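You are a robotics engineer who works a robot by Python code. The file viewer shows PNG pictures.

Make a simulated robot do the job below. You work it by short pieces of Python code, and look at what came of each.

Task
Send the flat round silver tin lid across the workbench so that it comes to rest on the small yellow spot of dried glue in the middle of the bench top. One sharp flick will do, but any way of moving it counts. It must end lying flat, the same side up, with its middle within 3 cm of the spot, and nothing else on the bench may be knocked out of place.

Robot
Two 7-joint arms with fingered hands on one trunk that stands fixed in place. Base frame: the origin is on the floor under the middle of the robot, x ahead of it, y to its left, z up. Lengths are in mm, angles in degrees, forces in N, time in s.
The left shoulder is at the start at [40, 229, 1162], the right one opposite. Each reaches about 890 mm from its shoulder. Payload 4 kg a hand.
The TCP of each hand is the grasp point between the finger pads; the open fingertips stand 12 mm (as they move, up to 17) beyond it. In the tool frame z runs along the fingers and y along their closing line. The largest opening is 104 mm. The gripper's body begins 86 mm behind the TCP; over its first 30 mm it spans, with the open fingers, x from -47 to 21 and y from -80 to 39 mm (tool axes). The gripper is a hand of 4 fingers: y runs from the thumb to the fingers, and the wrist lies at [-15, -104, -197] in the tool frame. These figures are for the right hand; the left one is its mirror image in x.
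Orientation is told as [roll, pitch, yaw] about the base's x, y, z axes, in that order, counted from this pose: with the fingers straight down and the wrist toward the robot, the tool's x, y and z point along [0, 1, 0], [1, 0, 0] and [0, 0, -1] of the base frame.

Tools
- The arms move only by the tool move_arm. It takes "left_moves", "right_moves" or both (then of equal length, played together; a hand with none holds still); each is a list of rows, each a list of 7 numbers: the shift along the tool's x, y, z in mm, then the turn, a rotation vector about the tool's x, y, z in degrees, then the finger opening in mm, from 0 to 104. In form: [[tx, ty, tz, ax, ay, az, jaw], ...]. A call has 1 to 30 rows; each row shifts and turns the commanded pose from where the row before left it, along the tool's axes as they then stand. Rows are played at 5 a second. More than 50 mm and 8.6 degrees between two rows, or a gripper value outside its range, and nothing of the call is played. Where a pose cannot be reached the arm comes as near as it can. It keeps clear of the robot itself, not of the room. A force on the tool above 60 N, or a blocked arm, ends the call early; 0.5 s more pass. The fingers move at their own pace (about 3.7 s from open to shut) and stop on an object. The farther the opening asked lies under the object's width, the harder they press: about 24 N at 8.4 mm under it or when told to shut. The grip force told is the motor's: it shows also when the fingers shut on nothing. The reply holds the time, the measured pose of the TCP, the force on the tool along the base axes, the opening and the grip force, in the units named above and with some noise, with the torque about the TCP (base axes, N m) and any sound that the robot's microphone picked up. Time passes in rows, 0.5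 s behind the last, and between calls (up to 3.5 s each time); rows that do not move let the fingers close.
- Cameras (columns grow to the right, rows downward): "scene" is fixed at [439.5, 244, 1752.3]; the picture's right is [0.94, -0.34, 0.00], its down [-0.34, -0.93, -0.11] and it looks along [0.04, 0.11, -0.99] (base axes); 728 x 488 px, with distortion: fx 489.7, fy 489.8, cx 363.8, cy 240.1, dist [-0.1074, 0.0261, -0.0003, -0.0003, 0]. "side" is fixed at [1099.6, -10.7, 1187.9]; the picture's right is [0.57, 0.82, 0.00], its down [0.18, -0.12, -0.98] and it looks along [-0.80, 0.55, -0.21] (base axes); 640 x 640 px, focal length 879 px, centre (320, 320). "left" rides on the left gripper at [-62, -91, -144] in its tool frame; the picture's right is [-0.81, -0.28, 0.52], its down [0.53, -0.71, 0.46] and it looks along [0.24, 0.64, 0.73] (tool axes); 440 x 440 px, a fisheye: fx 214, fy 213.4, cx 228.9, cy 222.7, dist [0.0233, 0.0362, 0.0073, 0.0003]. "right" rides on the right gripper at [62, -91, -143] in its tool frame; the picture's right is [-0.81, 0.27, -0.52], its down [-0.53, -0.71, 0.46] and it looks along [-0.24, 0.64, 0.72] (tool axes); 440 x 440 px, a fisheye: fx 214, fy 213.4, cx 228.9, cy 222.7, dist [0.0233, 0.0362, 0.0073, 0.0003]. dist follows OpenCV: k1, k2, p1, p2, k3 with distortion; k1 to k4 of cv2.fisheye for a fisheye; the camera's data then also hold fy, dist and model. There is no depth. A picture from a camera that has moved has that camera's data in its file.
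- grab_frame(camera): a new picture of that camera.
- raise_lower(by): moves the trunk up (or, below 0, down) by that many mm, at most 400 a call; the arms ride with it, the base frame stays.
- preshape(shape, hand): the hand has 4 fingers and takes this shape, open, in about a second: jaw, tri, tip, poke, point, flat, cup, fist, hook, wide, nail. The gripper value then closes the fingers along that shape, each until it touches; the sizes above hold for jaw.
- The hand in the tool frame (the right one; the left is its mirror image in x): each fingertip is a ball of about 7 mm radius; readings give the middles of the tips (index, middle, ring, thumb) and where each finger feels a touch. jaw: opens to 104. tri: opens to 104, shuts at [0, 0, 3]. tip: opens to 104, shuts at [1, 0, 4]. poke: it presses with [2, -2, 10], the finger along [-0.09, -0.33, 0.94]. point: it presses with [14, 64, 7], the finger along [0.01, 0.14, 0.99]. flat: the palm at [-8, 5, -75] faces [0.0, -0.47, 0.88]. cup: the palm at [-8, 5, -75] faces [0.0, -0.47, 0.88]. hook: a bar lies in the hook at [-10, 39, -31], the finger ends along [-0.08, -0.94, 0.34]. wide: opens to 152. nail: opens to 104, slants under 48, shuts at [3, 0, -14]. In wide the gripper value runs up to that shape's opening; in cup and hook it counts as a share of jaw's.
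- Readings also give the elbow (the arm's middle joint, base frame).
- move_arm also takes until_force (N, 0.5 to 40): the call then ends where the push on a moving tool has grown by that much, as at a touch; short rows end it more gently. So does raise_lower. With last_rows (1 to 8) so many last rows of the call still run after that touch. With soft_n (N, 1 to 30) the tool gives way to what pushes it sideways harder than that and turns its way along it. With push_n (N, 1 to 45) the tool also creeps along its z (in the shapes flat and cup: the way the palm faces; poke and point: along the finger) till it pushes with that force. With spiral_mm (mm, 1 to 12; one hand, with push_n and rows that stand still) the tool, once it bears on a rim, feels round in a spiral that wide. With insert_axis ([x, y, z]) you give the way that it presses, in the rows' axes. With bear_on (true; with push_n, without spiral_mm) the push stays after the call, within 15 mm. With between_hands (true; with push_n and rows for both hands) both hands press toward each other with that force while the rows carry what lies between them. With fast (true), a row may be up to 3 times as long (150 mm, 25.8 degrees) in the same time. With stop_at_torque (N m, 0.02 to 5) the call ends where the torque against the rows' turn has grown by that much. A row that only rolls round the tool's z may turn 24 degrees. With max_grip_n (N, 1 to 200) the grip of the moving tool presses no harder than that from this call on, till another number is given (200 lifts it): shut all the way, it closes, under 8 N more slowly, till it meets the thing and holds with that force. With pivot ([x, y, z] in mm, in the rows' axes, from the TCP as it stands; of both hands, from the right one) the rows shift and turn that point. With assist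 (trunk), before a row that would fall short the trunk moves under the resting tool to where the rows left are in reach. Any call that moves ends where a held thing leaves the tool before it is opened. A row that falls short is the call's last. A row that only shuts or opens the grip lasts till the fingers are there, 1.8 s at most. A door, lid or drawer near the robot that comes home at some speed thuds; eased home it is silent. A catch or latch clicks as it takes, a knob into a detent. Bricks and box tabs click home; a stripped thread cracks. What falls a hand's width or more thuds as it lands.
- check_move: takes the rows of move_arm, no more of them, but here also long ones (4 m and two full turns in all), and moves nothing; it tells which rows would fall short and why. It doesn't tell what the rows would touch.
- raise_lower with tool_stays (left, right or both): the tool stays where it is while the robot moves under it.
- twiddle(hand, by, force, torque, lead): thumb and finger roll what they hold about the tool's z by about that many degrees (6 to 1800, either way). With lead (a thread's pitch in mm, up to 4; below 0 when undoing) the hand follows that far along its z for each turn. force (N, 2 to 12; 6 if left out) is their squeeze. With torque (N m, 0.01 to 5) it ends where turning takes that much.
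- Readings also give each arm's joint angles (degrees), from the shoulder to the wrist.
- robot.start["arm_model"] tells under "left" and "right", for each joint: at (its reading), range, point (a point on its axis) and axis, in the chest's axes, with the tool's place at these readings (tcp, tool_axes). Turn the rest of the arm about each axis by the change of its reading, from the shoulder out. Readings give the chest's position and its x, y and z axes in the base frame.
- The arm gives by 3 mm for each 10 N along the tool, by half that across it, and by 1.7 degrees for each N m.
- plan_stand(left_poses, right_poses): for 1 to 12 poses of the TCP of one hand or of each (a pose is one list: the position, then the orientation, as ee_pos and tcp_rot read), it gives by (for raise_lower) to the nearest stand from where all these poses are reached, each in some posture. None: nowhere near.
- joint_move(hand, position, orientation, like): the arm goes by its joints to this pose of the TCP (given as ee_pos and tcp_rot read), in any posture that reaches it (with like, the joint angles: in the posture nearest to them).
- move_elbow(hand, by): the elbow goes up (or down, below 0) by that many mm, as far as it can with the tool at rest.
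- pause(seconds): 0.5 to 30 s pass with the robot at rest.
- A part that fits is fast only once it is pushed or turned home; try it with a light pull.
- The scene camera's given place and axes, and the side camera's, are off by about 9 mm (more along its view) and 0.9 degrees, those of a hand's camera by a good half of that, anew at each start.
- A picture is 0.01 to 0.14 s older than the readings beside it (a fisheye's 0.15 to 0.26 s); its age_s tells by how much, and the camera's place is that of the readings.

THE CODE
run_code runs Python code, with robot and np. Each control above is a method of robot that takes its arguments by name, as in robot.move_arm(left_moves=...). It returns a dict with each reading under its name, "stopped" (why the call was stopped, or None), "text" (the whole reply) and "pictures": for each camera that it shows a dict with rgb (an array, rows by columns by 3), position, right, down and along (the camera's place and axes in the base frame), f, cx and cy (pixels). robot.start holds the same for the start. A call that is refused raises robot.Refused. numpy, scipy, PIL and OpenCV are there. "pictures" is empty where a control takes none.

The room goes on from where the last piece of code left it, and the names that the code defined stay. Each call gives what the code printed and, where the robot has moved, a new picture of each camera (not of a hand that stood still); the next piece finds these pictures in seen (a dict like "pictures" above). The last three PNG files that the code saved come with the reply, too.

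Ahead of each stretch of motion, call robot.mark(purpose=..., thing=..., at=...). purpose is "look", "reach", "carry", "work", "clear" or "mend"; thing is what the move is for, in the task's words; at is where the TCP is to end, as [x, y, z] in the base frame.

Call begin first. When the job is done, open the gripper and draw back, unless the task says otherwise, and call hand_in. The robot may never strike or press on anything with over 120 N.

Request:
begin()

```text
The code runs in /workdir/runs/start0.
time: 0.0
left_ee_pos: [400.8, 482.1, 1140.7]
left_tcp_rot: [0.1, 0.0, 0.2]
left_force: [-0.3, 0.3, 0.4]
left_wrist_torque: [0.0, 0.03, -0.01]
left_opening: 103.7
left_grip_force: 0.0
left_shape: jaw
left_fingertips: [[-6.5, 57.6, 3.3], [10.3, 59.2, 4.0], [28.6, 60.4, -0.2], [0.0, -59.6, 2.0]]
left_joint angles: [1.8, 79.7, 41.8, 116.2, 84.6, -98.6, 19.4]
left_elbow: [62.4, 572.6, 1120.0]
right_ee_pos: [449.0, 62.6, 1059.4]
right_tcp_rot: [0.0, 0.0, -0.1]
right_force: [-0.4, 0.0, -0.5]
right_wrist_torque: [0.01, -0.01, 0.02]
right_opening: 103.6
right_grip_force: 0.0
right_shape: jaw
right_fingertips: [[5.6, 57.1, 2.5], [-10.8, 58.7, 4.3], [-27.9, 58.8, 1.1], [-0.4, -58.6, 2.0]]
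right_joint angles: [102.4, 11.0, -83.7, 114.0, -112.6, 100.8, -80.5]
right_elbow: [375.3, -266.8, 1240.3]
trunk travel left (down, up): [-367.0, 139.0]
chest position: [14.7, -0.3, 1160.8]
chest axes: [[0.9999, -0.0003, -0.0134], [0.0003, 1.0, 0.0], [0.0134, 0.0, 0.9999]]
at 0 s; pictures: scene, right, left, side
```

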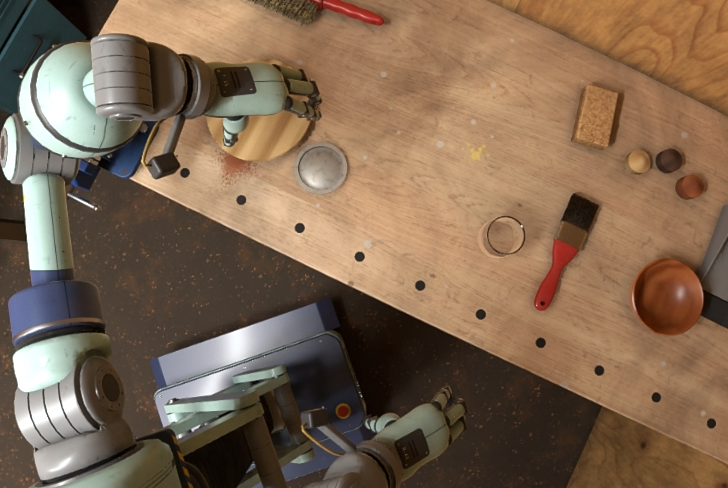

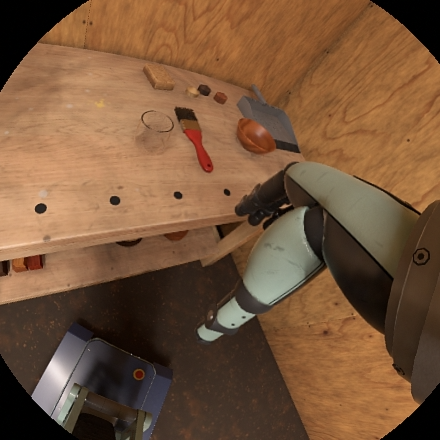

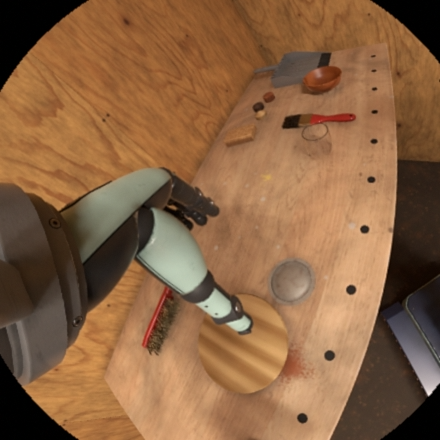

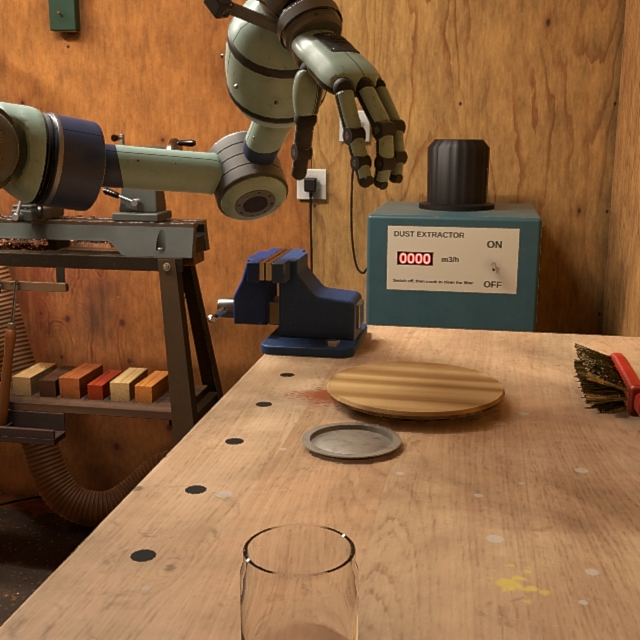

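```python
import cv2, json
from PIL import Image
S=robot.start
print(S.keys())
for k,p in S['pictures'].items():
    print(k,{a:(b if a!='rgb' else b.shape) for a,b in p.items()})
print(S['arm_model'])
def crop(p,box,s,name):
    im=Image.fromarray(p['rgb']).crop(box); im=im.resize((im.width*s,im.height*s),Image.BICUBIC); im.save(name)
P=S['pictures']
crop(P['scene'],(270,110,530,270),4,'a.png')
crop(P['side'],(280,400,420,480),7,'b.png')
crop(P['left'],(230,150,350,320),5,'c.png')
```

```text
dict_keys(['stopped', 'text', 'time', 'left_ee_pos', 'left_tcp_rot', 'left_force', 'left_wrist_torque', 'left_opening', 'left_grip_force', 'left_shape', 'left_fingertips', 'left_joint angles', 'left_elbow', 'right_ee_pos', 'right_tcp_rot', 'right_force', 'right_wrist_torque', 'right_opening', 'right_grip_force', 'right_shape', 'right_fingertips', 'right_joint angles', 'right_elbow', 'trunk travel left (down, up)', 'chest position', 'chest axes', 'pictures', 'arm_model'])
scene {'position': array([ 439.5,  244. , 1752.3]), 'right': array([ 0.9409, -0.3385,  0.    ]), 'down': array([-0.3364, -0.9349, -0.1133]), 'along': array([ 0.0384,  0.1066, -0.9936]), 'f': 489.7, 'cx': 363.8, 'cy': 240.1, 'fy': 489.8, 'dist': array([-0.1074,  0.0261, -0.0003, -0.0003,  0.    ]), 'model': 'radial', 'age_s': 0.048, 'rgb': (488, 728, 3)}
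right {'position': array([ 358.6,  124.3, 1203.5]), 'right': array([ 0.2749, -0.8106,  0.517 ]), 'down': array([-0.7142, -0.5322, -0.4546]), 'along': array([ 0.6436, -0.2443, -0.7253]), 'f': 214.0, 'cx': 228.9, 'cy': 222.7, 'fy': 213.4, 'dist': array([0.0233, 0.0362, 0.0073, 0.0003]), 'model': 'fisheye', 'age_s': 0.201, 'rgb': (440, 440, 3)}
left {'position': array([ 309.7,  420.2, 1282.6]), 'right': array([-0.2717, -0.8106, -0.5188]), 'down': array([-0.7157,  0.5306, -0.4542]), 'along': array([ 0.6434,  0.2479, -0.7242]), 'f': 214.0, 'cx': 228.9, 'cy': 222.7, 'fy': 213.4, 'dist': array([0.0233, 0.0362, 0.0073, 0.0003]), 'model': 'fisheye', 'age_s': 0.182, 'rgb': (440, 440, 3)}
side {'position': array([1099.6,  -10.7, 1187.9]), 'right': array([0.567 , 0.8237, 0.    ]), 'down': array([ 0.1756, -0.1209, -0.977 ]), 'along': array([-0.8048,  0.554 , -0.2132]), 'f': 879.2, 'cx': 320.0, 'cy': 320.0, 'age_s': 0.091, 'rgb': (640, 640, 3)}
{'left': {'at': [1.77, 79.67, 41.83, 116.2, 84.64, -98.56, 19.41], 'range': [[-66.0, 170.0], [-23.0, 147.0], [-147.0, 147.0], [2.0, 144.0], [-164.0, 164.0], [-115.0, 115.0], [-172.0, 172.0]], 'point': [[24.4, 157.9, 0.7], [24.4, 228.8, 0.7], [25.2, 330.5, -17.8], [48.9, 571.4, -40.1], [123.2, 566.9, 34.6], [260.1, 496.7, 184.1], [294.4, 496.9, 141.1]], 'axis': [[0.0, -1.0, 0.0], [0.999, 0.0, 0.0443], [-0.0079, -0.9838, 0.1792], [0.6987, -0.1336, -0.7028], [-0.6384, 0.327, -0.6968], [-0.2563, -0.9439, -0.2081], [-0.6226, -0.0035, 0.7825]], 'slides': [False, False, False, False, False, False, False], 'tcp': [369.8, 482.4, -10.3], 'tool_axes': [[-0.004, 1.0, 0.0013], [0.9996, 0.0039, 0.0263], [0.0263, 0.0014, -0.9997]]}, 'right': {'at': [102.42, 11.02, -83.75, 114.02, -112.59, 100.79, -80.55], 'range': [[-66.0, 170.0], [-23.0, 147.0], [-147.0, 147.0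], [2.0, 144.0], [-164.0, 164.0], [-115.0, 115.0], [-172.0, 172.0]], 'point': [[24.4, -158.0, 0.7], [24.4, -229.0, 0.7], [123.2, -248.7, 23.8], [358.5, -265.2, 82.4], [362.6, -160.6, 95.0], [310.5, 47.3, 104.7], [344.8, 47.3, 61.7]], 'axis': [[0.0, -1.0, 0.0], [0.2281, 0.0, -0.9736], [0.9557, -0.1912, 0.2239], [-0.247, -0.1069, 0.9631], [-0.2426, 0.9691, 0.0453], [-0.7713, -0.1643, -0.6149], [0.6235, -0.0005, -0.7818]], 'slides': [False, False, False, False, False, False, False], 'tcp': [420.3, 62.2, -89.6], 'tool_axes': [[0.0002, 1.0, -0.0005], [0.9996, -0.0002, 0.0274], [0.0274, -0.0005, -0.9996]]}}
at 0 s; pictures: a.png, b.png, c.png
```

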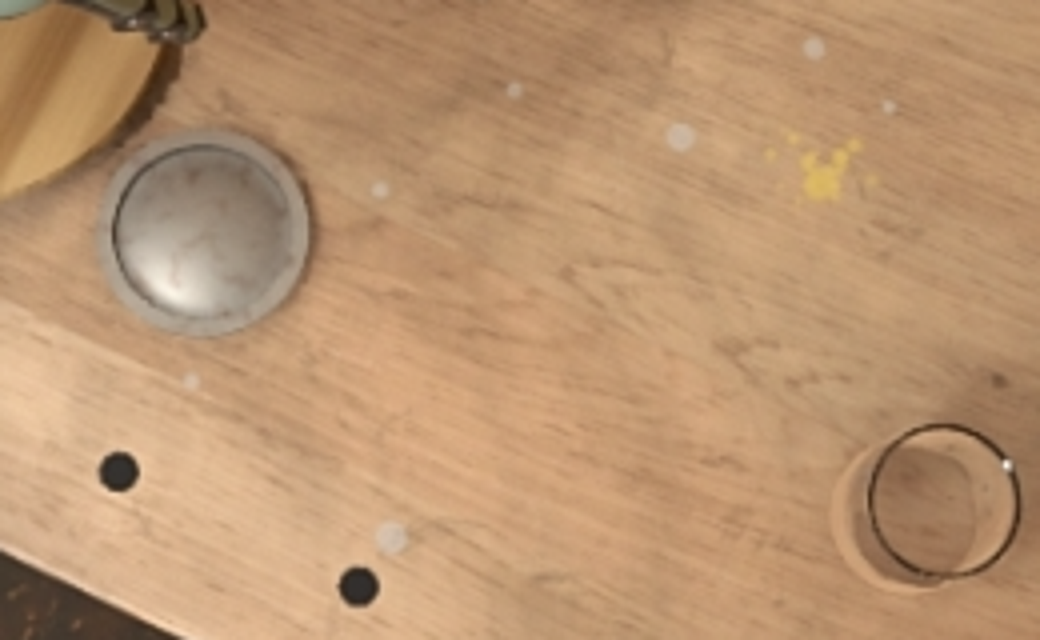

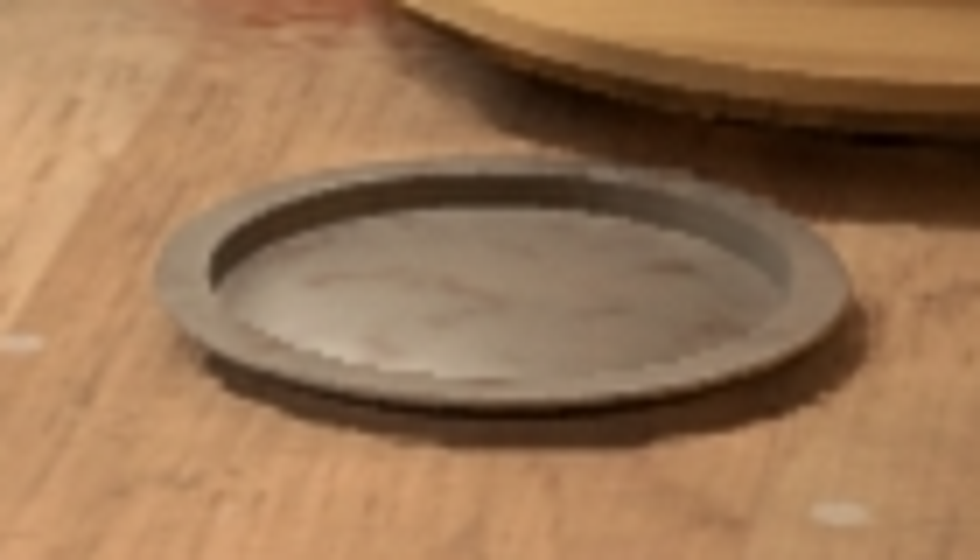

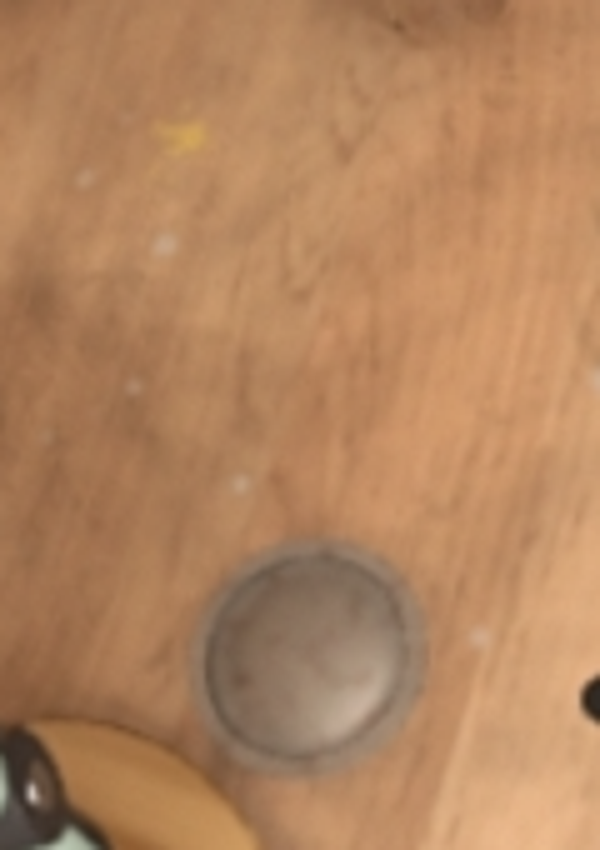

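```python
def K(p): return np.array([[p['f'],0,p['cx']],[0,p.get('fy',p['f']),p['cy']],[0,0,1.]])
def Rc(p): return np.array([p['right'],p['down'],p['along']]).T
def ray(p,uv):
    pt=np.array([[uv]],float)
    m=p.get('model')
    if m=='fisheye': n=cv2.fisheye.undistortPoints(pt,K(p),np.array(p['dist'],float))[0,0]
    elif m=='radial': n=cv2.undistortPoints(pt,K(p),np.array(p['dist'],float))[0,0]
    else: n=[(uv[0]-p['cx'])/p['f'],(uv[1]-p['cy'])/p['f']]
    d=Rc(p)@np.array([n[0],n[1],1]); return np.array(p['position'],float),d/np.linalg.norm(d)
def proj(p,X):
    c=((np.atleast_2d(X)-p['position'])@Rc(p)).astype(float)
    m=p.get('model')
    if m=='fisheye': return cv2.fisheye.projectPoints(c[None],np.zeros(3),np.zeros(3),K(p),np.array(p['dist'],float))[0].reshape(-1,2)
    return cv2.projectPoints(c,np.zeros(3),np.zeros(3),K(p),np.array(p.get('dist',np.zeros(5)),float))[0].reshape(-1,2)
def tri(rs):
    A=np.zeros((3,3));b=np.zeros(3)
    for o,d in rs:
        M=np.eye(3)-np.outer(d,d);A+=M;b+=M@o
    X=np.linalg.solve(A,b)
    return X,[round(float(np.linalg.norm(np.cross(X-o,d))),1) for o,d in rs]
def onz(p,uv,z):
    o,d=ray(p,uv); return o+d*(z-o[2])/d[2]
np.set_printoptions(precision=1,suppress=True)
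def sc(x,y): return (270+(x+.5)/4-.5,110+(y+.5)/4-.5)
def lf(x,y): return (230+(x+.5)/5-.5,150+(y+.5)/5-.5)
def sd(x,y): return (280+(x+.5)/7-.5,400+(y+.5)/7-.5)
F={'lid':{'scene':sc(204,232),'left':lf(309,655),'side':sd(503,277)},
 'spot':{'scene':sc(823,180),'left':lf(186,136),'side':(510,583),'right':(100,104)},
 'w1':{'scene':sc(680,136),'left':lf(164,243),'side':(495,539)},
 'w2':{'scene':sc(380,189),'left':lf(240,483),'side':sd(840,513)},
 'w3':{'scene':sc(191,381),'left':lf(480,636),'side':sd(15,343)},
 'w4':{'scene':sc(814,47),'left':lf(85,179),'side':(591,572)},
 'h1':{'scene':sc(119,471),'left':(351,289),'side':(234,441)},
 'h2':{'scene':sc(358,586),'left':(364,229),'side':(195,489)},
 'h3':{'scene':(420,285),'left':(371,180),'side':(143,555),'right':(41,208)},
 'h0':{'scene':(241,200),'left':(329,355),'side':(263,404)},
}
for n,f in F.items():
    print(n,*tri([ray(P[c],uv) for c,uv in f.items()]), 'sc+side',tri([ray(P[c],f[c]) for c in('scene','side')])[0])
crop(P['side'],(460,520,620,620),6,'a.png')
crop(P['right'],(0,50,240,230),4,'b.png')
crop(P['scene'],(150,20,400,260),4,'c.png')
```

```text
lid [444.9 480.8 891.7] [5.6, 3.3, 3.4] sc+side [442.1 483.9 889.2]
spot [721.4 411.6 887.4] [5.1, 1.4, 5.2, 4.1] sc+side [718.3 414.6 881.5]
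w1 [666.  452.8 884.8] [5.1, 3.9, 3.9] sc+side [663.5 456.2 880.6]
w2 [527.3 474.5 886.5] [5.3, 3.5, 4.3] sc+side [524.2 477.5 883. ]
w3 [417.7 419.4 887.1] [5.6, 3.7, 5.3] sc+side [413.9 421.5 884. ]
w4 [739.9 472.4 883.7] [4.8, 3.3, 3.5] sc+side [738.3 475.7 880.2]
h1 [374.3 391.3 887.4] [6.1, 3.8, 5.4] sc+side [370.1 393.4 884.3]
h2 [457.1 307.7 886.2] [5.4, 3.7, 6.0] sc+side [453.5 308.5 883.2]
h3 [507.7 246.7 897.9] [35.2, 26.2, 34.5, 73.3] sc+side [538.1 223.7 881.6]
h0 [291.  474.8 888.1] [5.7, 4.1, 5.4] sc+side [286.5 476.8 885.6]
at 0 s; pictures: a.png, b.png, c.png
```

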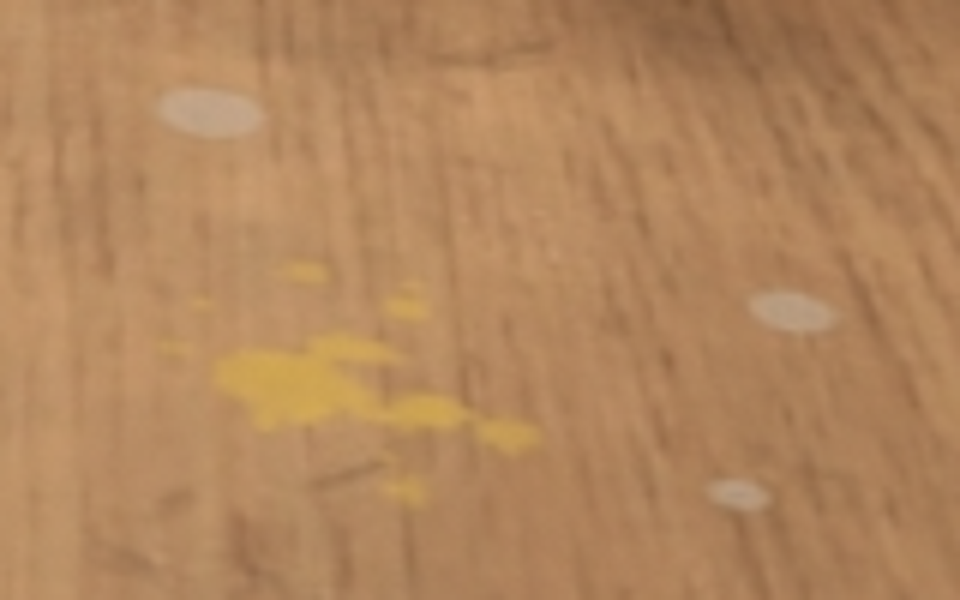

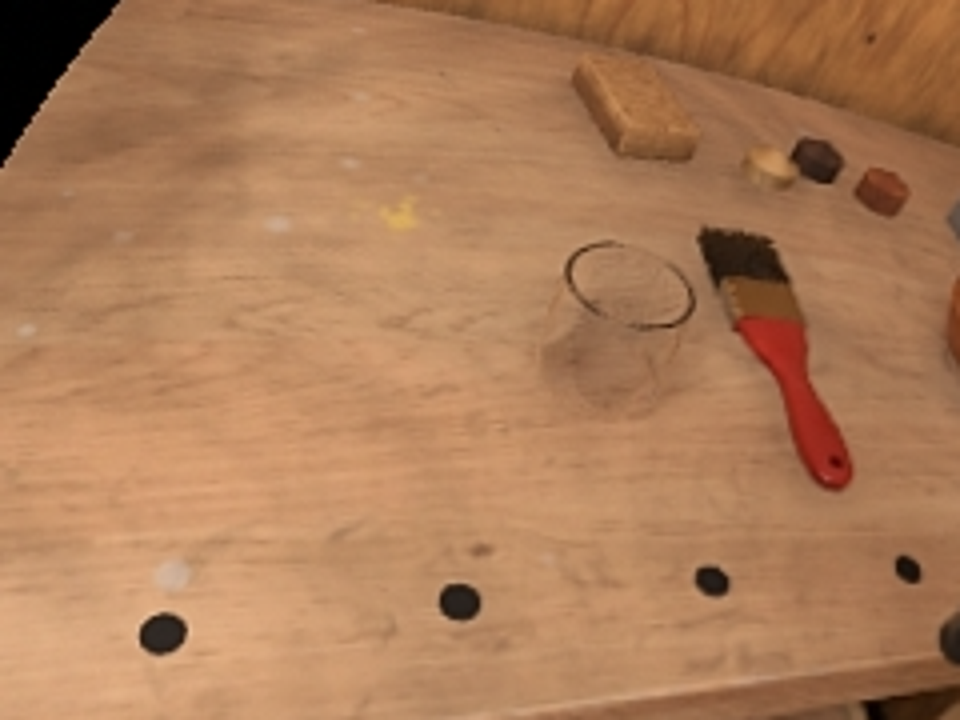

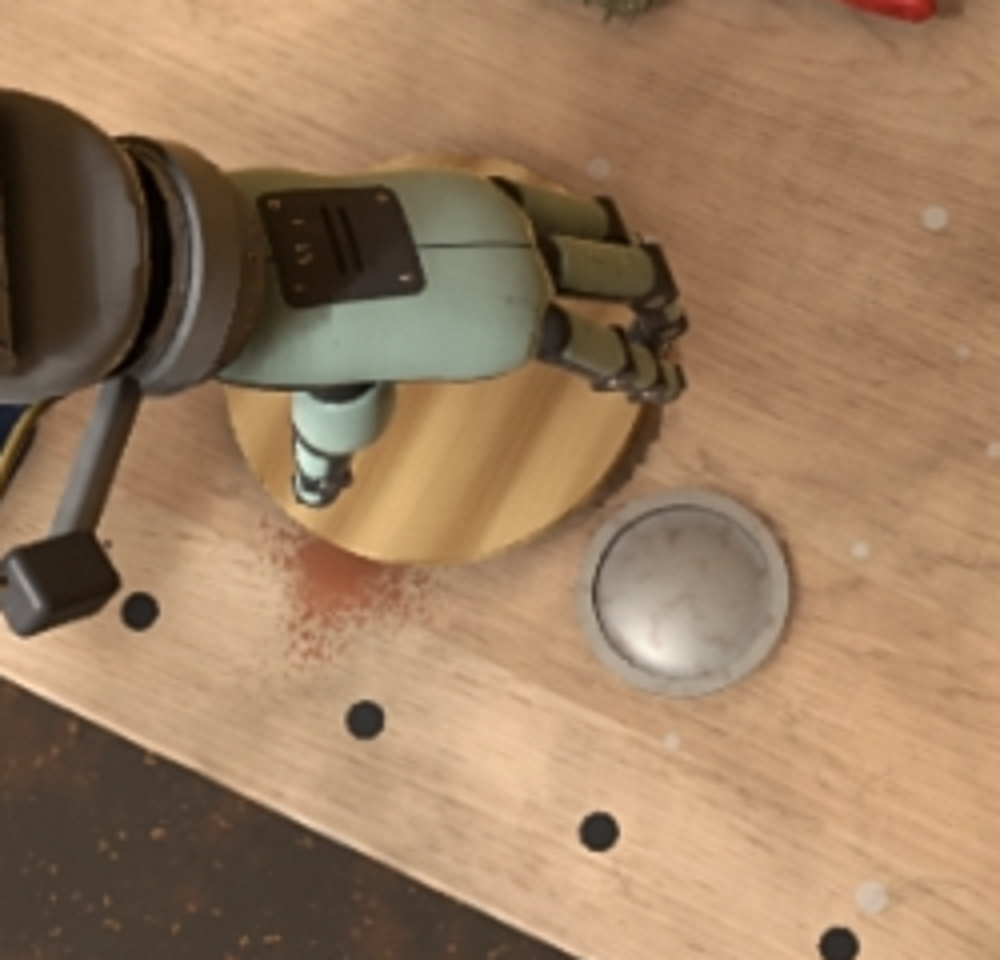

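```python
from scipy.optimize import least_squares
from scipy.spatial.transform import Rotation as Rot
def rt(x,y): return ((x+.5)/4-.5,50+(y+.5)/4-.5)
def sd2(x,y): return (460+(x+.5)/6-.5,520+(y+.5)/6-.5)
F['h2']['right']=rt(163,633); F['h3']['right']=rt(460,601); F['spot']['right']=rt(401,219); F['spot']['side']=sd2(290,387)
F['w1']['right']=rt(277,224);F['w2']['right']=rt(27,330);F['w4']['right']=rt(350,163)
F['w1']['side']=sd2(209,113);F['w4']['side']=sd2(792,311)
cams=['scene','side','left','right']; names=list(F)
def adj(p,v):
    q=dict(p); R=Rot.from_rotvec(np.radians(v[3:])).as_matrix()
    q['position']=p['position']+v[:3]
    for k in('right','down','along'): q[k]=R@p[k]
    return q
X0=np.array([tri([ray(P[c],uv) for c,uv in F[n].items()])[0] for n in names])
def res(v):
    r=[]
    Q={c:adj(P[c],v[6*i:6*i+6]) for i,c in enumerate(cams)}
    for i,c in enumerate(cams):
        s=1 if i<2 else .55
        r+=list(v[6*i:6*i+3]/(5.5*s))+list(v[6*i+3:6*i+6]/(.55*s))
    X=v[25:].reshape(-1,3)
    for n,x in zip(names,X):
        for c,uv in F[n].items(): r+=list((proj(Q[c],x)[0]-uv)/.6)
        if n!='lid': r.append((x[2]-v[24])/.3)
    return np.array(r)
o=least_squares(res,np.r_[np.zeros(24),885,X0.ravel()])
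v=o.x; print(o.cost,v[:24].reshape(4,6),v[24])
Q={c:adj(P[c],v[6*i:6*i+6]) for i,c in enumerate(cams)}
XX=dict(zip(names,v[25:].reshape(-1,3))); print(XX)
zb=v[24]; zl=XX['lid'][2]
print('lid outer',np.linalg.norm(onz(Q['scene'],sc(98,232),zl)-onz(Q['scene'],sc(310,232),zl)),'inner',np.linalg.norm(onz(Q['scene'],sc(114,232),zl)-onz(Q['scene'],sc(292,232),zl)))
print('disc',tri([ray(Q['scene'],(260,109)),ray(Q['side'],(416,386)),ray(Q['left'],(243,344))]))
print('glass top',tri([ray(Q['scene'],sc(944,500)),ray(Q['side'],(299,549)),ray(Q['right'],rt(630,285))]))
print(robot.plan_stand(left_poses=[[465,477,897,0,0,0],[745,407,897,0,0,0],[700,420,1050,0,0,0]]))
```

```text
11.170392331833636 [[ 0.6 -3.7  2.2 -0.4 -0.2  0. ]
 [-0.9  2.6  2.4 -0.1 -0.3 -0. ]
 [-2.7 -1.   2.5 -0.1  0.1 -0. ]
 [ 2.8  1.4 -3.9 -0.2  0.3 -0.2]] 883.5179626005747
{'lid': array([446.9, 478.8, 888.4]), 'spot': array([722.9, 407.7, 883.7]), 'w1': array([668.8, 449.5, 883.5]), 'w2': array([529.6, 471.8, 883.5]), 'w3': array([419.1, 416.5, 883.5]), 'w4': array([743.4, 469.1, 883.5]), 'h1': array([375.3, 388.4, 883.5]), 'h2': array([458.7, 303.9, 883.5]), 'h3': array([543.2, 219.2, 883.4]), 'h0': array([291. , 472.7, 883.5])}
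lid outer 96.22253473596825 inner 80.78488549308729
disc (array([375.3, 617.6, 897.9]), [3.1, 5.3, 7.6])
glass top (array([701.8, 250.5, 946.4]), [0.6, 0.6, 0.4])
{'stopped': None, 'text': 'by: None', 'by': None, 'pictures': {}}
at 0 s; pictures: scene, side
```

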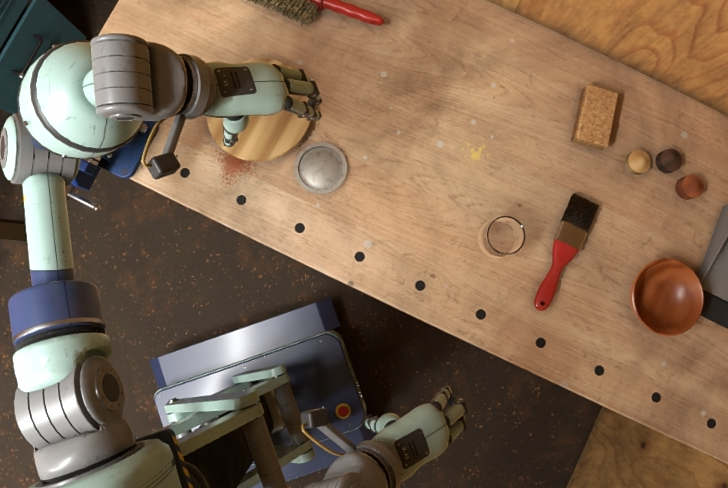

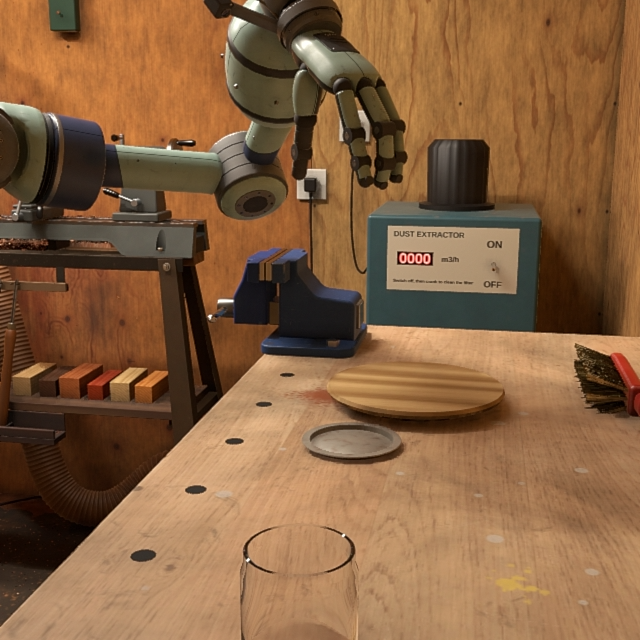

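```python
R0=np.array([[0,1,0],[1,0,0],[0,0,-1.]]).T
def Rof(rpy): return Rot.from_euler('xyz',rpy,degrees=True).as_matrix()@R0
def rows_to(p0,Ra,p1,Rb,n,jaw=104,ease=False):
    p0=np.array(p0,float);p1=np.array(p1,float)
    rv=Rot.from_matrix(Ra.T@Rb).as_rotvec(); rows=[];p=p0;R=Ra
    for i in range(1,n+1):
        s=i/n
        if ease: s=0.5*s+0.5*(3*s*s-2*s**3)
        pn=p0+(p1-p0)*s;Rn=Ra@Rot.from_rotvec(rv*s).as_matrix()
        rows.append([*map(float,R.T@(pn-p)),*map(float,np.degrees(Rot.from_matrix(R.T@Rn).as_rotvec())),jaw]);p,R=pn,Rn
    return rows
p0=S['left_ee_pos'];Ra=Rof(S['left_tcp_rot'])
for rpy in ([0,0,0],[0,-10,0],[0,-20,0],[0,-30,0],[0,-20,15],[0,-20,-14]):
    Rb=Rof(rpy)
    rows=rows_to(p0,Ra,[470,473,930],Rb,4)+rows_to([470,473,930],Rb,[470,473,893],Rb,1)+rows_to([470,473,893],Rb,[755,400,893],Rb,6)+rows_to([755,400,893],Rb,[700,420,1030],Rb,2)
    print(rpy,Rb[:,2].round(2).tolist(),robot.check_move(left_moves=rows)['text'])
```

```text
[0, 0, 0] [0.0, 0.0, -1.0] every row is in reach
left fingertips at the last pose, as now bent (base frame): [[756.0, 415.0, 1027.0], [757.0, 432.0, 1026.0], [758.0, 449.0, 1030.0], [639.0, 421.0, 1028.0]]
[0, -10, 0] [0.17, 0.0, -0.98] every row is in reach
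left fingertips at the last pose, as now bent (base frame): [[755.0, 415.0, 1037.0], [757.0, 432.0, 1037.0], [757.0, 449.0, 1041.0], [640.0, 421.0, 1018.0]]
[0, -20, 0] [0.34, 0.0, -0.94] every row is in reach
left fingertips at the last pose, as now bent (base frame): [[753.0, 415.0, 1047.0], [754.0, 432.0, 1047.0], [754.0, 449.0, 1051.0], [643.0, 421.0, 1008.0]]
[0, -30, 0] [0.5, 0.0, -0.87] every row is in reach
left fingertips at the last pose, as now bent (base frame): [[749.0, 415.0, 1057.0], [750.0, 432.0, 1056.0], [749.0, 449.0, 1060.0], [647.0, 421.0, 999.0]]
[0, -20, 15] [0.33, 0.09, -0.94] every row is in reach
left fingertips at the last pose, as now bent (base frame): [[753.0, 430.0, 1047.0], [750.0, 447.0, 1047.0], [745.0, 463.0, 1051.0], [645.0, 407.0, 1008.0]]
[0, -20, -14] [0.33, -0.08, -0.94] every row is in reach
left fingertips at the last pose, as now bent (base frame): [[750.0, 402.0, 1047.0], [756.0, 418.0, 1046.0], [759.0, 435.0, 1051.0], [645.0, 435.0, 1008.0]]
at 0 s; pictures: scene, side
```

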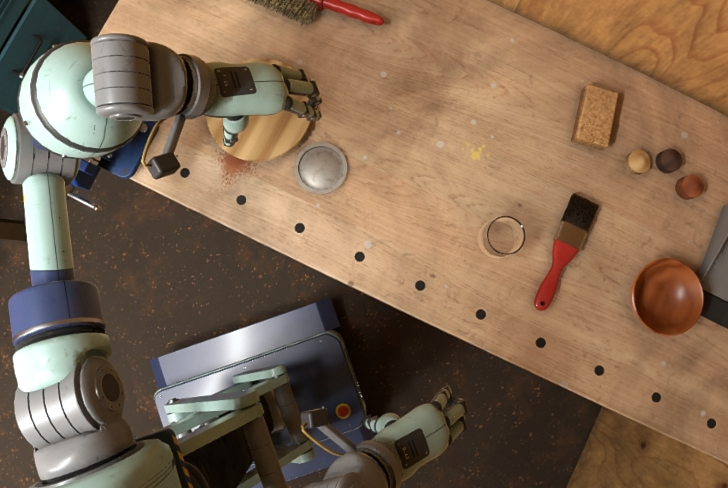

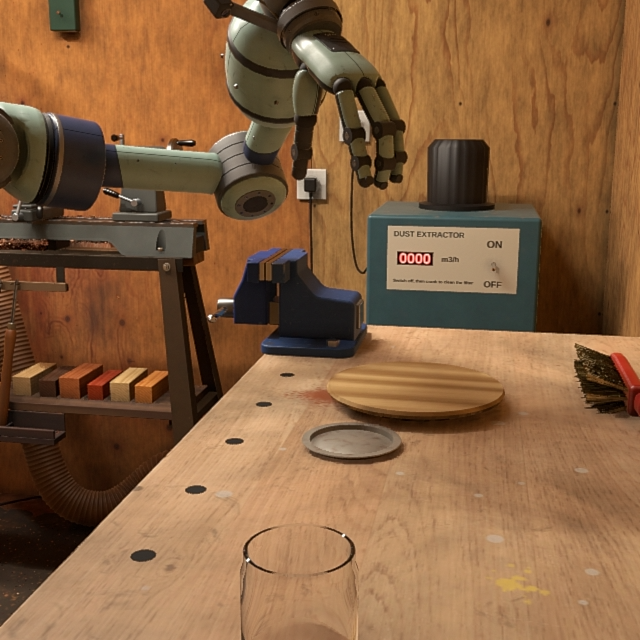

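```python
lid=XX['lid'].copy(); spot=XX['spot'].copy()
u=(spot-lid)[:2]; D=np.linalg.norm(u); u=np.r_[u/D,0]; print(u*100,D)
robot.mark(purpose="reach",thing="tin lid",at=[470,474,895])
r=robot.preshape(shape="poke",hand="left"); print(r['text'])
```

```text
[ 96.8 -24.9   0. ] 285.0419656553142
time: 1.6
left_ee_pos: [399.9, 484.3, 1139.8]
left_tcp_rot: [0.1, 0.1, 0.3]
left_force: [0.1, 0.0, -0.1]
left_wrist_torque: [0.0, 0.03, 0.01]
left_opening: 0.0
left_grip_force: 0.0
left_shape: poke
left_fingertips: [[-1.9, 6.6, 3.9], [8.6, -2.7, -45.4], [24.8, -6.9, -51.7], [-11.0, 3.1, -38.2]]
left_joint angles: [1.9, 79.4, 41.8, 116.2, 84.5, -98.8, 19.3]
left_elbow: [65.9, 570.9, 1119.2]
right_ee_pos: [450.7, 62.2, 1059.5]
right_tcp_rot: [0.0, 0.0, -0.1]
right_force: [-0.3, -0.3, 0.2]
right_wrist_torque: [0.0, 0.01, -0.01]
right_opening: 103.6
right_grip_force: 0.0
right_shape: jaw
right_fingertips: [[5.6, 57.1, 2.5], [-10.8, 58.7, 4.3], [-27.9, 58.8, 1.1], [-0.4, -58.6, 2.0]]
right_joint angles: [102.4, 11.2, -83.7, 114.0, -112.6, 100.8, -80.7]
right_elbow: [375.0, -265.5, 1241.0]
trunk travel left (down, up): [-367.0, 139.0]
chest position: [14.6, -0.3, 1160.8]
chest axes: [[0.9999, -0.0002, -0.0134], [0.0002, 1.0, -0.0001], [0.0134, 0.0001, 0.9999]]
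at 2 s; pictures: scene, left, side
```

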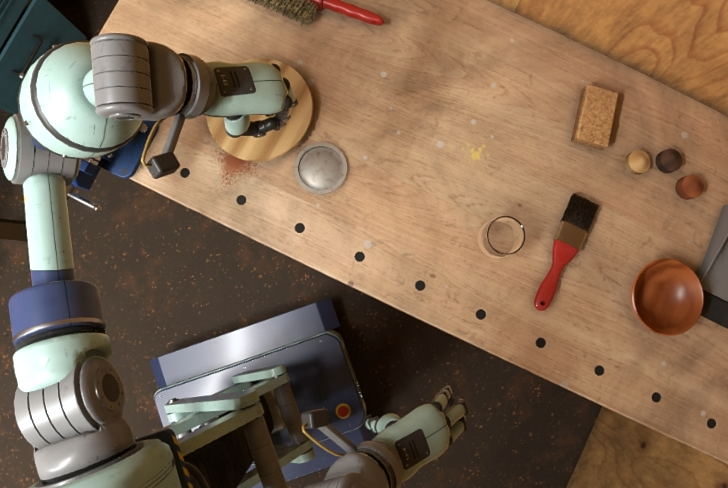

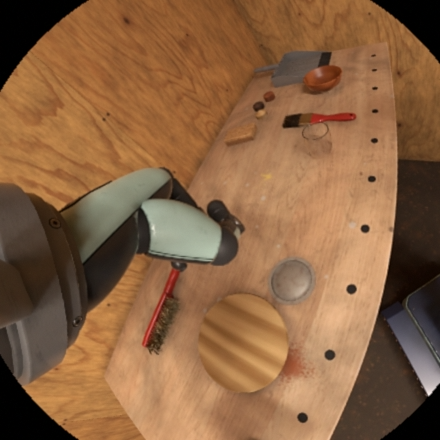

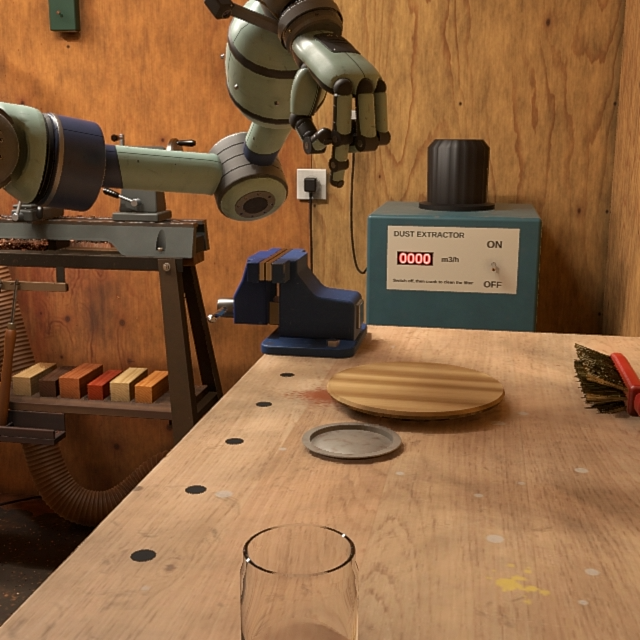

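```python
tipT=np.array(r['left_fingertips'][0]); Rw=Rof([0,-18,0])
tip=lid+20*u; tip[2]=zb+8+20
goal=tip-Rw@tipT; print(goal)
rows=rows_to(r['left_ee_pos'],Rof(r['left_tcp_rot']),goal,Rw,9,jaw=0,ease=True)
print(robot.check_move(left_moves=rows)['text'])
robot.mark(purpose="reach",thing="tin lid",at=[float(goal[0]),float(goal[1]),float(goal[2]-20)])
r=robot.move_arm(left_moves=rows); print(r['text'])
def tipw(r): return np.array(r['left_ee_pos'])+Rof(r['left_tcp_rot'])@np.array(r['left_fingertips'][0])
print('tip',tipw(r))
def g(c): return robot.grab_frame(camera=c)['pictures'][c]
pl,ps,pc=g('left'),g('side'),g('scene')
crop(ps,(260,340,460,480),5,'a.png'); crop(pl,(140,140,360,360),4,'b.png')
print(proj(Q['side'],tipw(r)),proj(pl,tipw(r)),proj(pl,lid))
```

```text
[458.8 475.7 913.2]
every row is in reach
left fingertips at the last pose, as now bent (base frame): [[465.0, 472.0, 912.0], [441.0, 483.0, 956.0], [435.0, 499.0, 961.0], [447.0, 463.0, 950.0]]
time: 2.8
left_ee_pos: [408.8, 479.8, 1100.7]
left_tcp_rot: [0.7, -3.2, 0.4]
left_force: [-0.4, -0.3, 1.2]
left_wrist_torque: [-0.01, 0.02, -0.01]
left_opening: 0.0
left_grip_force: 0.0
left_shape: poke
left_fingertips: [[-3.1, -1.2, 2.1], [9.4, -4.2, -47.0], [25.0, -6.3, -54.8], [-5.5, -3.2, -40.7]]
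left_joint angles: [-1.1, 71.4, 42.7, 120.8, 77.0, -96.3, 17.3]
left_elbow: [62.4, 560.3, 1070.4]
right_ee_pos: [450.2, 58.9, 1060.3]
right_tcp_rot: [0.1, 0.0, -0.1]
right_force: [0.3, 0.5, 0.0]
right_wrist_torque: [-0.01, 0.02, -0.02]
right_opening: 103.6
right_grip_force: 0.1
right_shape: jaw
right_fingertips: [[5.6, 57.1, 2.5], [-10.8, 58.7, 4.3], [-27.9, 58.8, 1.1], [-0.4, -58.6, 2.0]]
right_joint angles: [102.4, 11.2, -83.7, 114.1, -112.6, 100.8, -80.7]
right_elbow: [375.5, -263.9, 1241.4]
left joints allow a turn about the tool's z of: [180.0, -170.0]
the left forearm leant on something, up to 34 N
trunk travel left (down, up): [-368.0, 139.0]
chest position: [16.4, -2.5, 1161.9]
chest axes: [[0.9999, -0.0002, -0.0137], [0.0002, 1.0, 0.0021], [0.0137, -0.0021, 0.9999]]
stops so far: 1
stopped in row 4 (left hand): the arm was blocked (forearm on something outside); the commanded pose is now the measured one
tip [ 407.7  476.7 1098.5]
[[327.  220.8]] [[232.3 260.1]] [[290.7 285.3]]
at 3 s; pictures: scene, left, side, a.png, b.png
```

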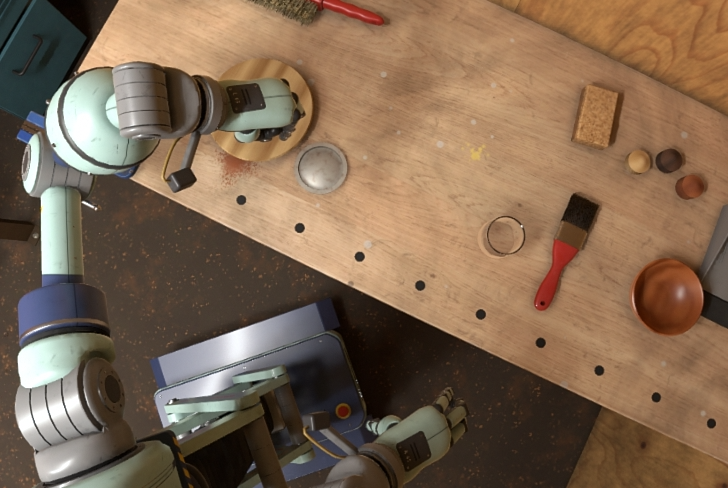

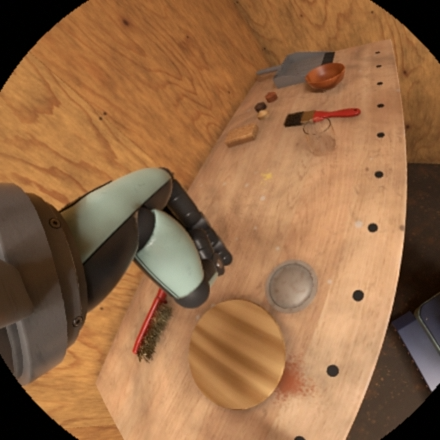

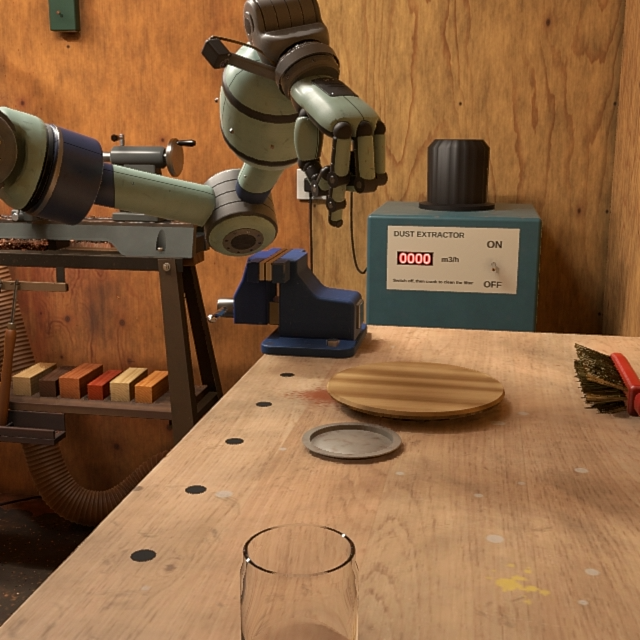

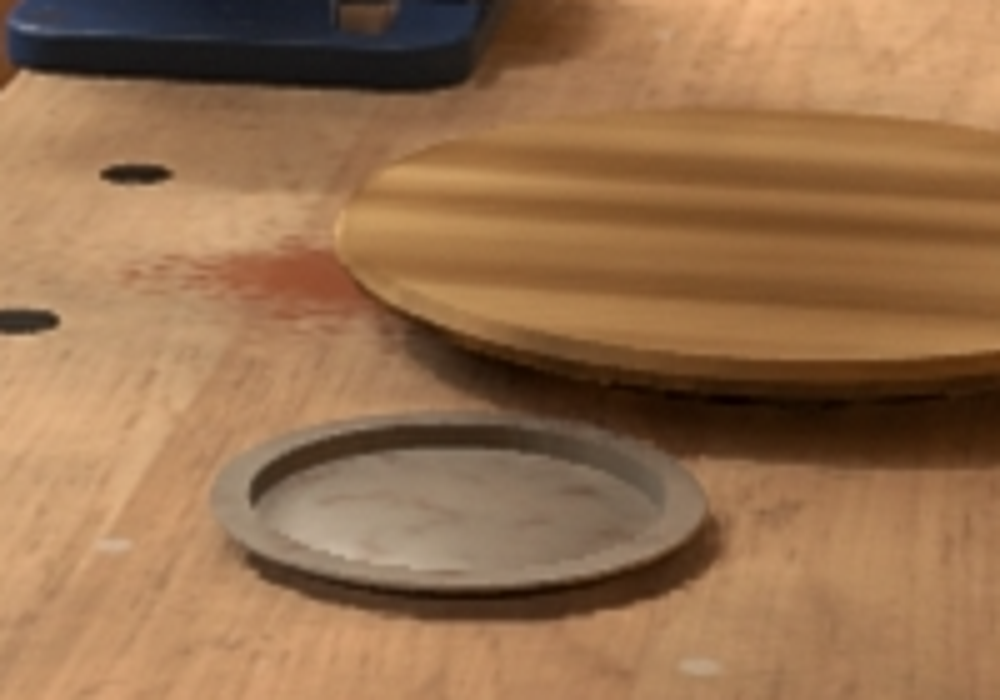

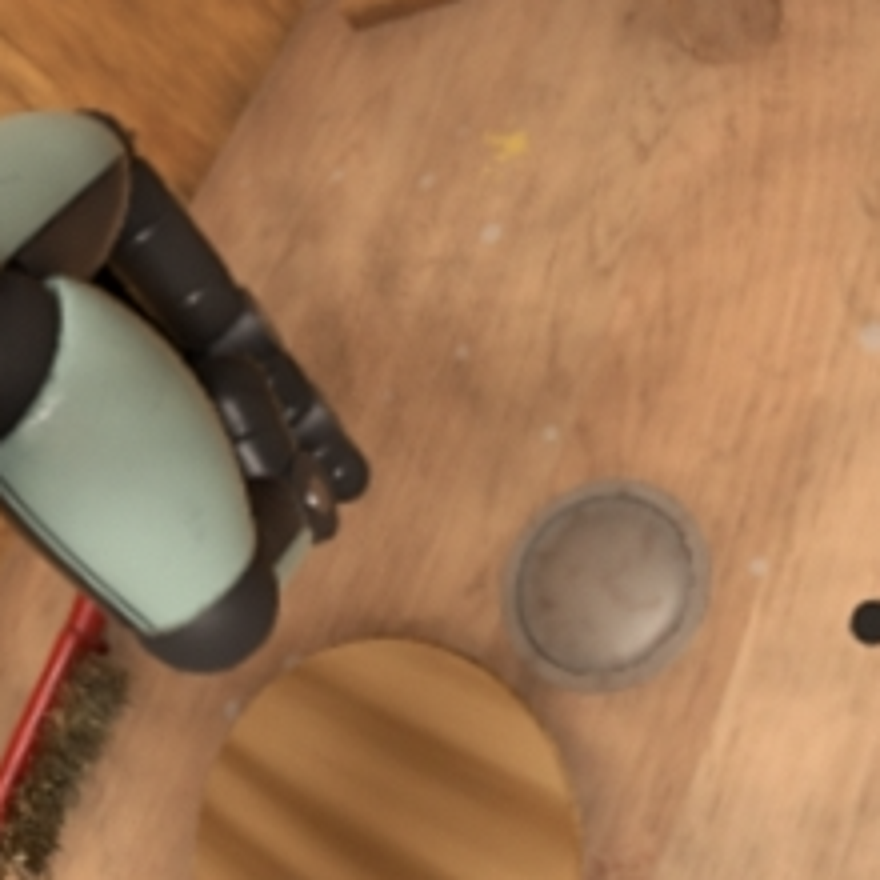

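```python
def side2(p,q,box,s,name):
    a=Image.fromarray(p['rgb']).crop(box);b=Image.fromarray(q['rgb']).crop(box)
    im=Image.new('RGB',(a.width*2,a.height));im.paste(a,(0,0));im.paste(b,(a.width,0));im.resize((im.width*s,im.height*s),Image.BICUBIC).save(name)
side2(P['side'],ps,(195,160,385,370),4,'a.png')
side2(P['scene'],pc,(0,70,190,240),4,'b.png')
AM=S['arm_model']['left']
def fk(q,chest,cax):
    R=np.eye(3);t=np.zeros(3);pts=[]
    for i in range(7):
        p=np.array(AM['point'][i]);a=np.array(AM['axis'][i]);a=a/np.linalg.norm(a)
        pts.append(R@p+t)
        Ri=Rot.from_rotvec(a*np.radians(q[i]-AM['at'][i])).as_matrix()
        t=R@(p-Ri@p)+t;R=R@Ri
    C=np.array(cax).T;c=np.array(chest)
    return C@(R@np.array(AM['tcp'])+t)+c, C@R@np.array(AM['tool_axes']).T, np.array(pts)@C.T+c
for rr in (S,r):
    a,b,c=fk(rr['left_joint angles'],rr['chest position'],rr['chest axes']);print(a,rr['left_ee_pos'],b.round(3).tolist(),c,rr['left_elbow'],sep='\n')
```

```text
[ 384.4  482.2 1145.6]
[400.8, 482.1, 1140.7]
[[-0.004, 1.0, 0.012], [1.0, 0.004, 0.003], [0.003, 0.012, -1.0]]
[[  39.2  157.6 1161.2]
 [  39.2  228.5 1161.2]
 [  39.8  330.2 1142.7]
 [  63.3  571.1 1120.2]
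 [ 138.5  566.5 1193.9]
 [ 277.4  496.2 1341.5]
 [ 311.1  496.5 1298.1]]
[62.4, 572.6, 1120.0]
[ 394.8  481.  1106.3]
[408.8, 479.8, 1100.7]
[[-0.006, 0.997, 0.071], [1.0, 0.005, 0.014], [0.013, 0.071, -0.997]]
[[  40.8  155.4 1162.6]
 [  40.9  226.3 1162.7]
 [  40.2  324.3 1130. ]
 [  61.5  559.6 1072.7]
 [ 138.2  557.4 1145.1]
 [ 276.5  492.7 1295.7]
 [ 312.7  493.5 1254.3]]
[62.4, 560.3, 1070.4]
at 3 s; pictures: a.png, b.png
```

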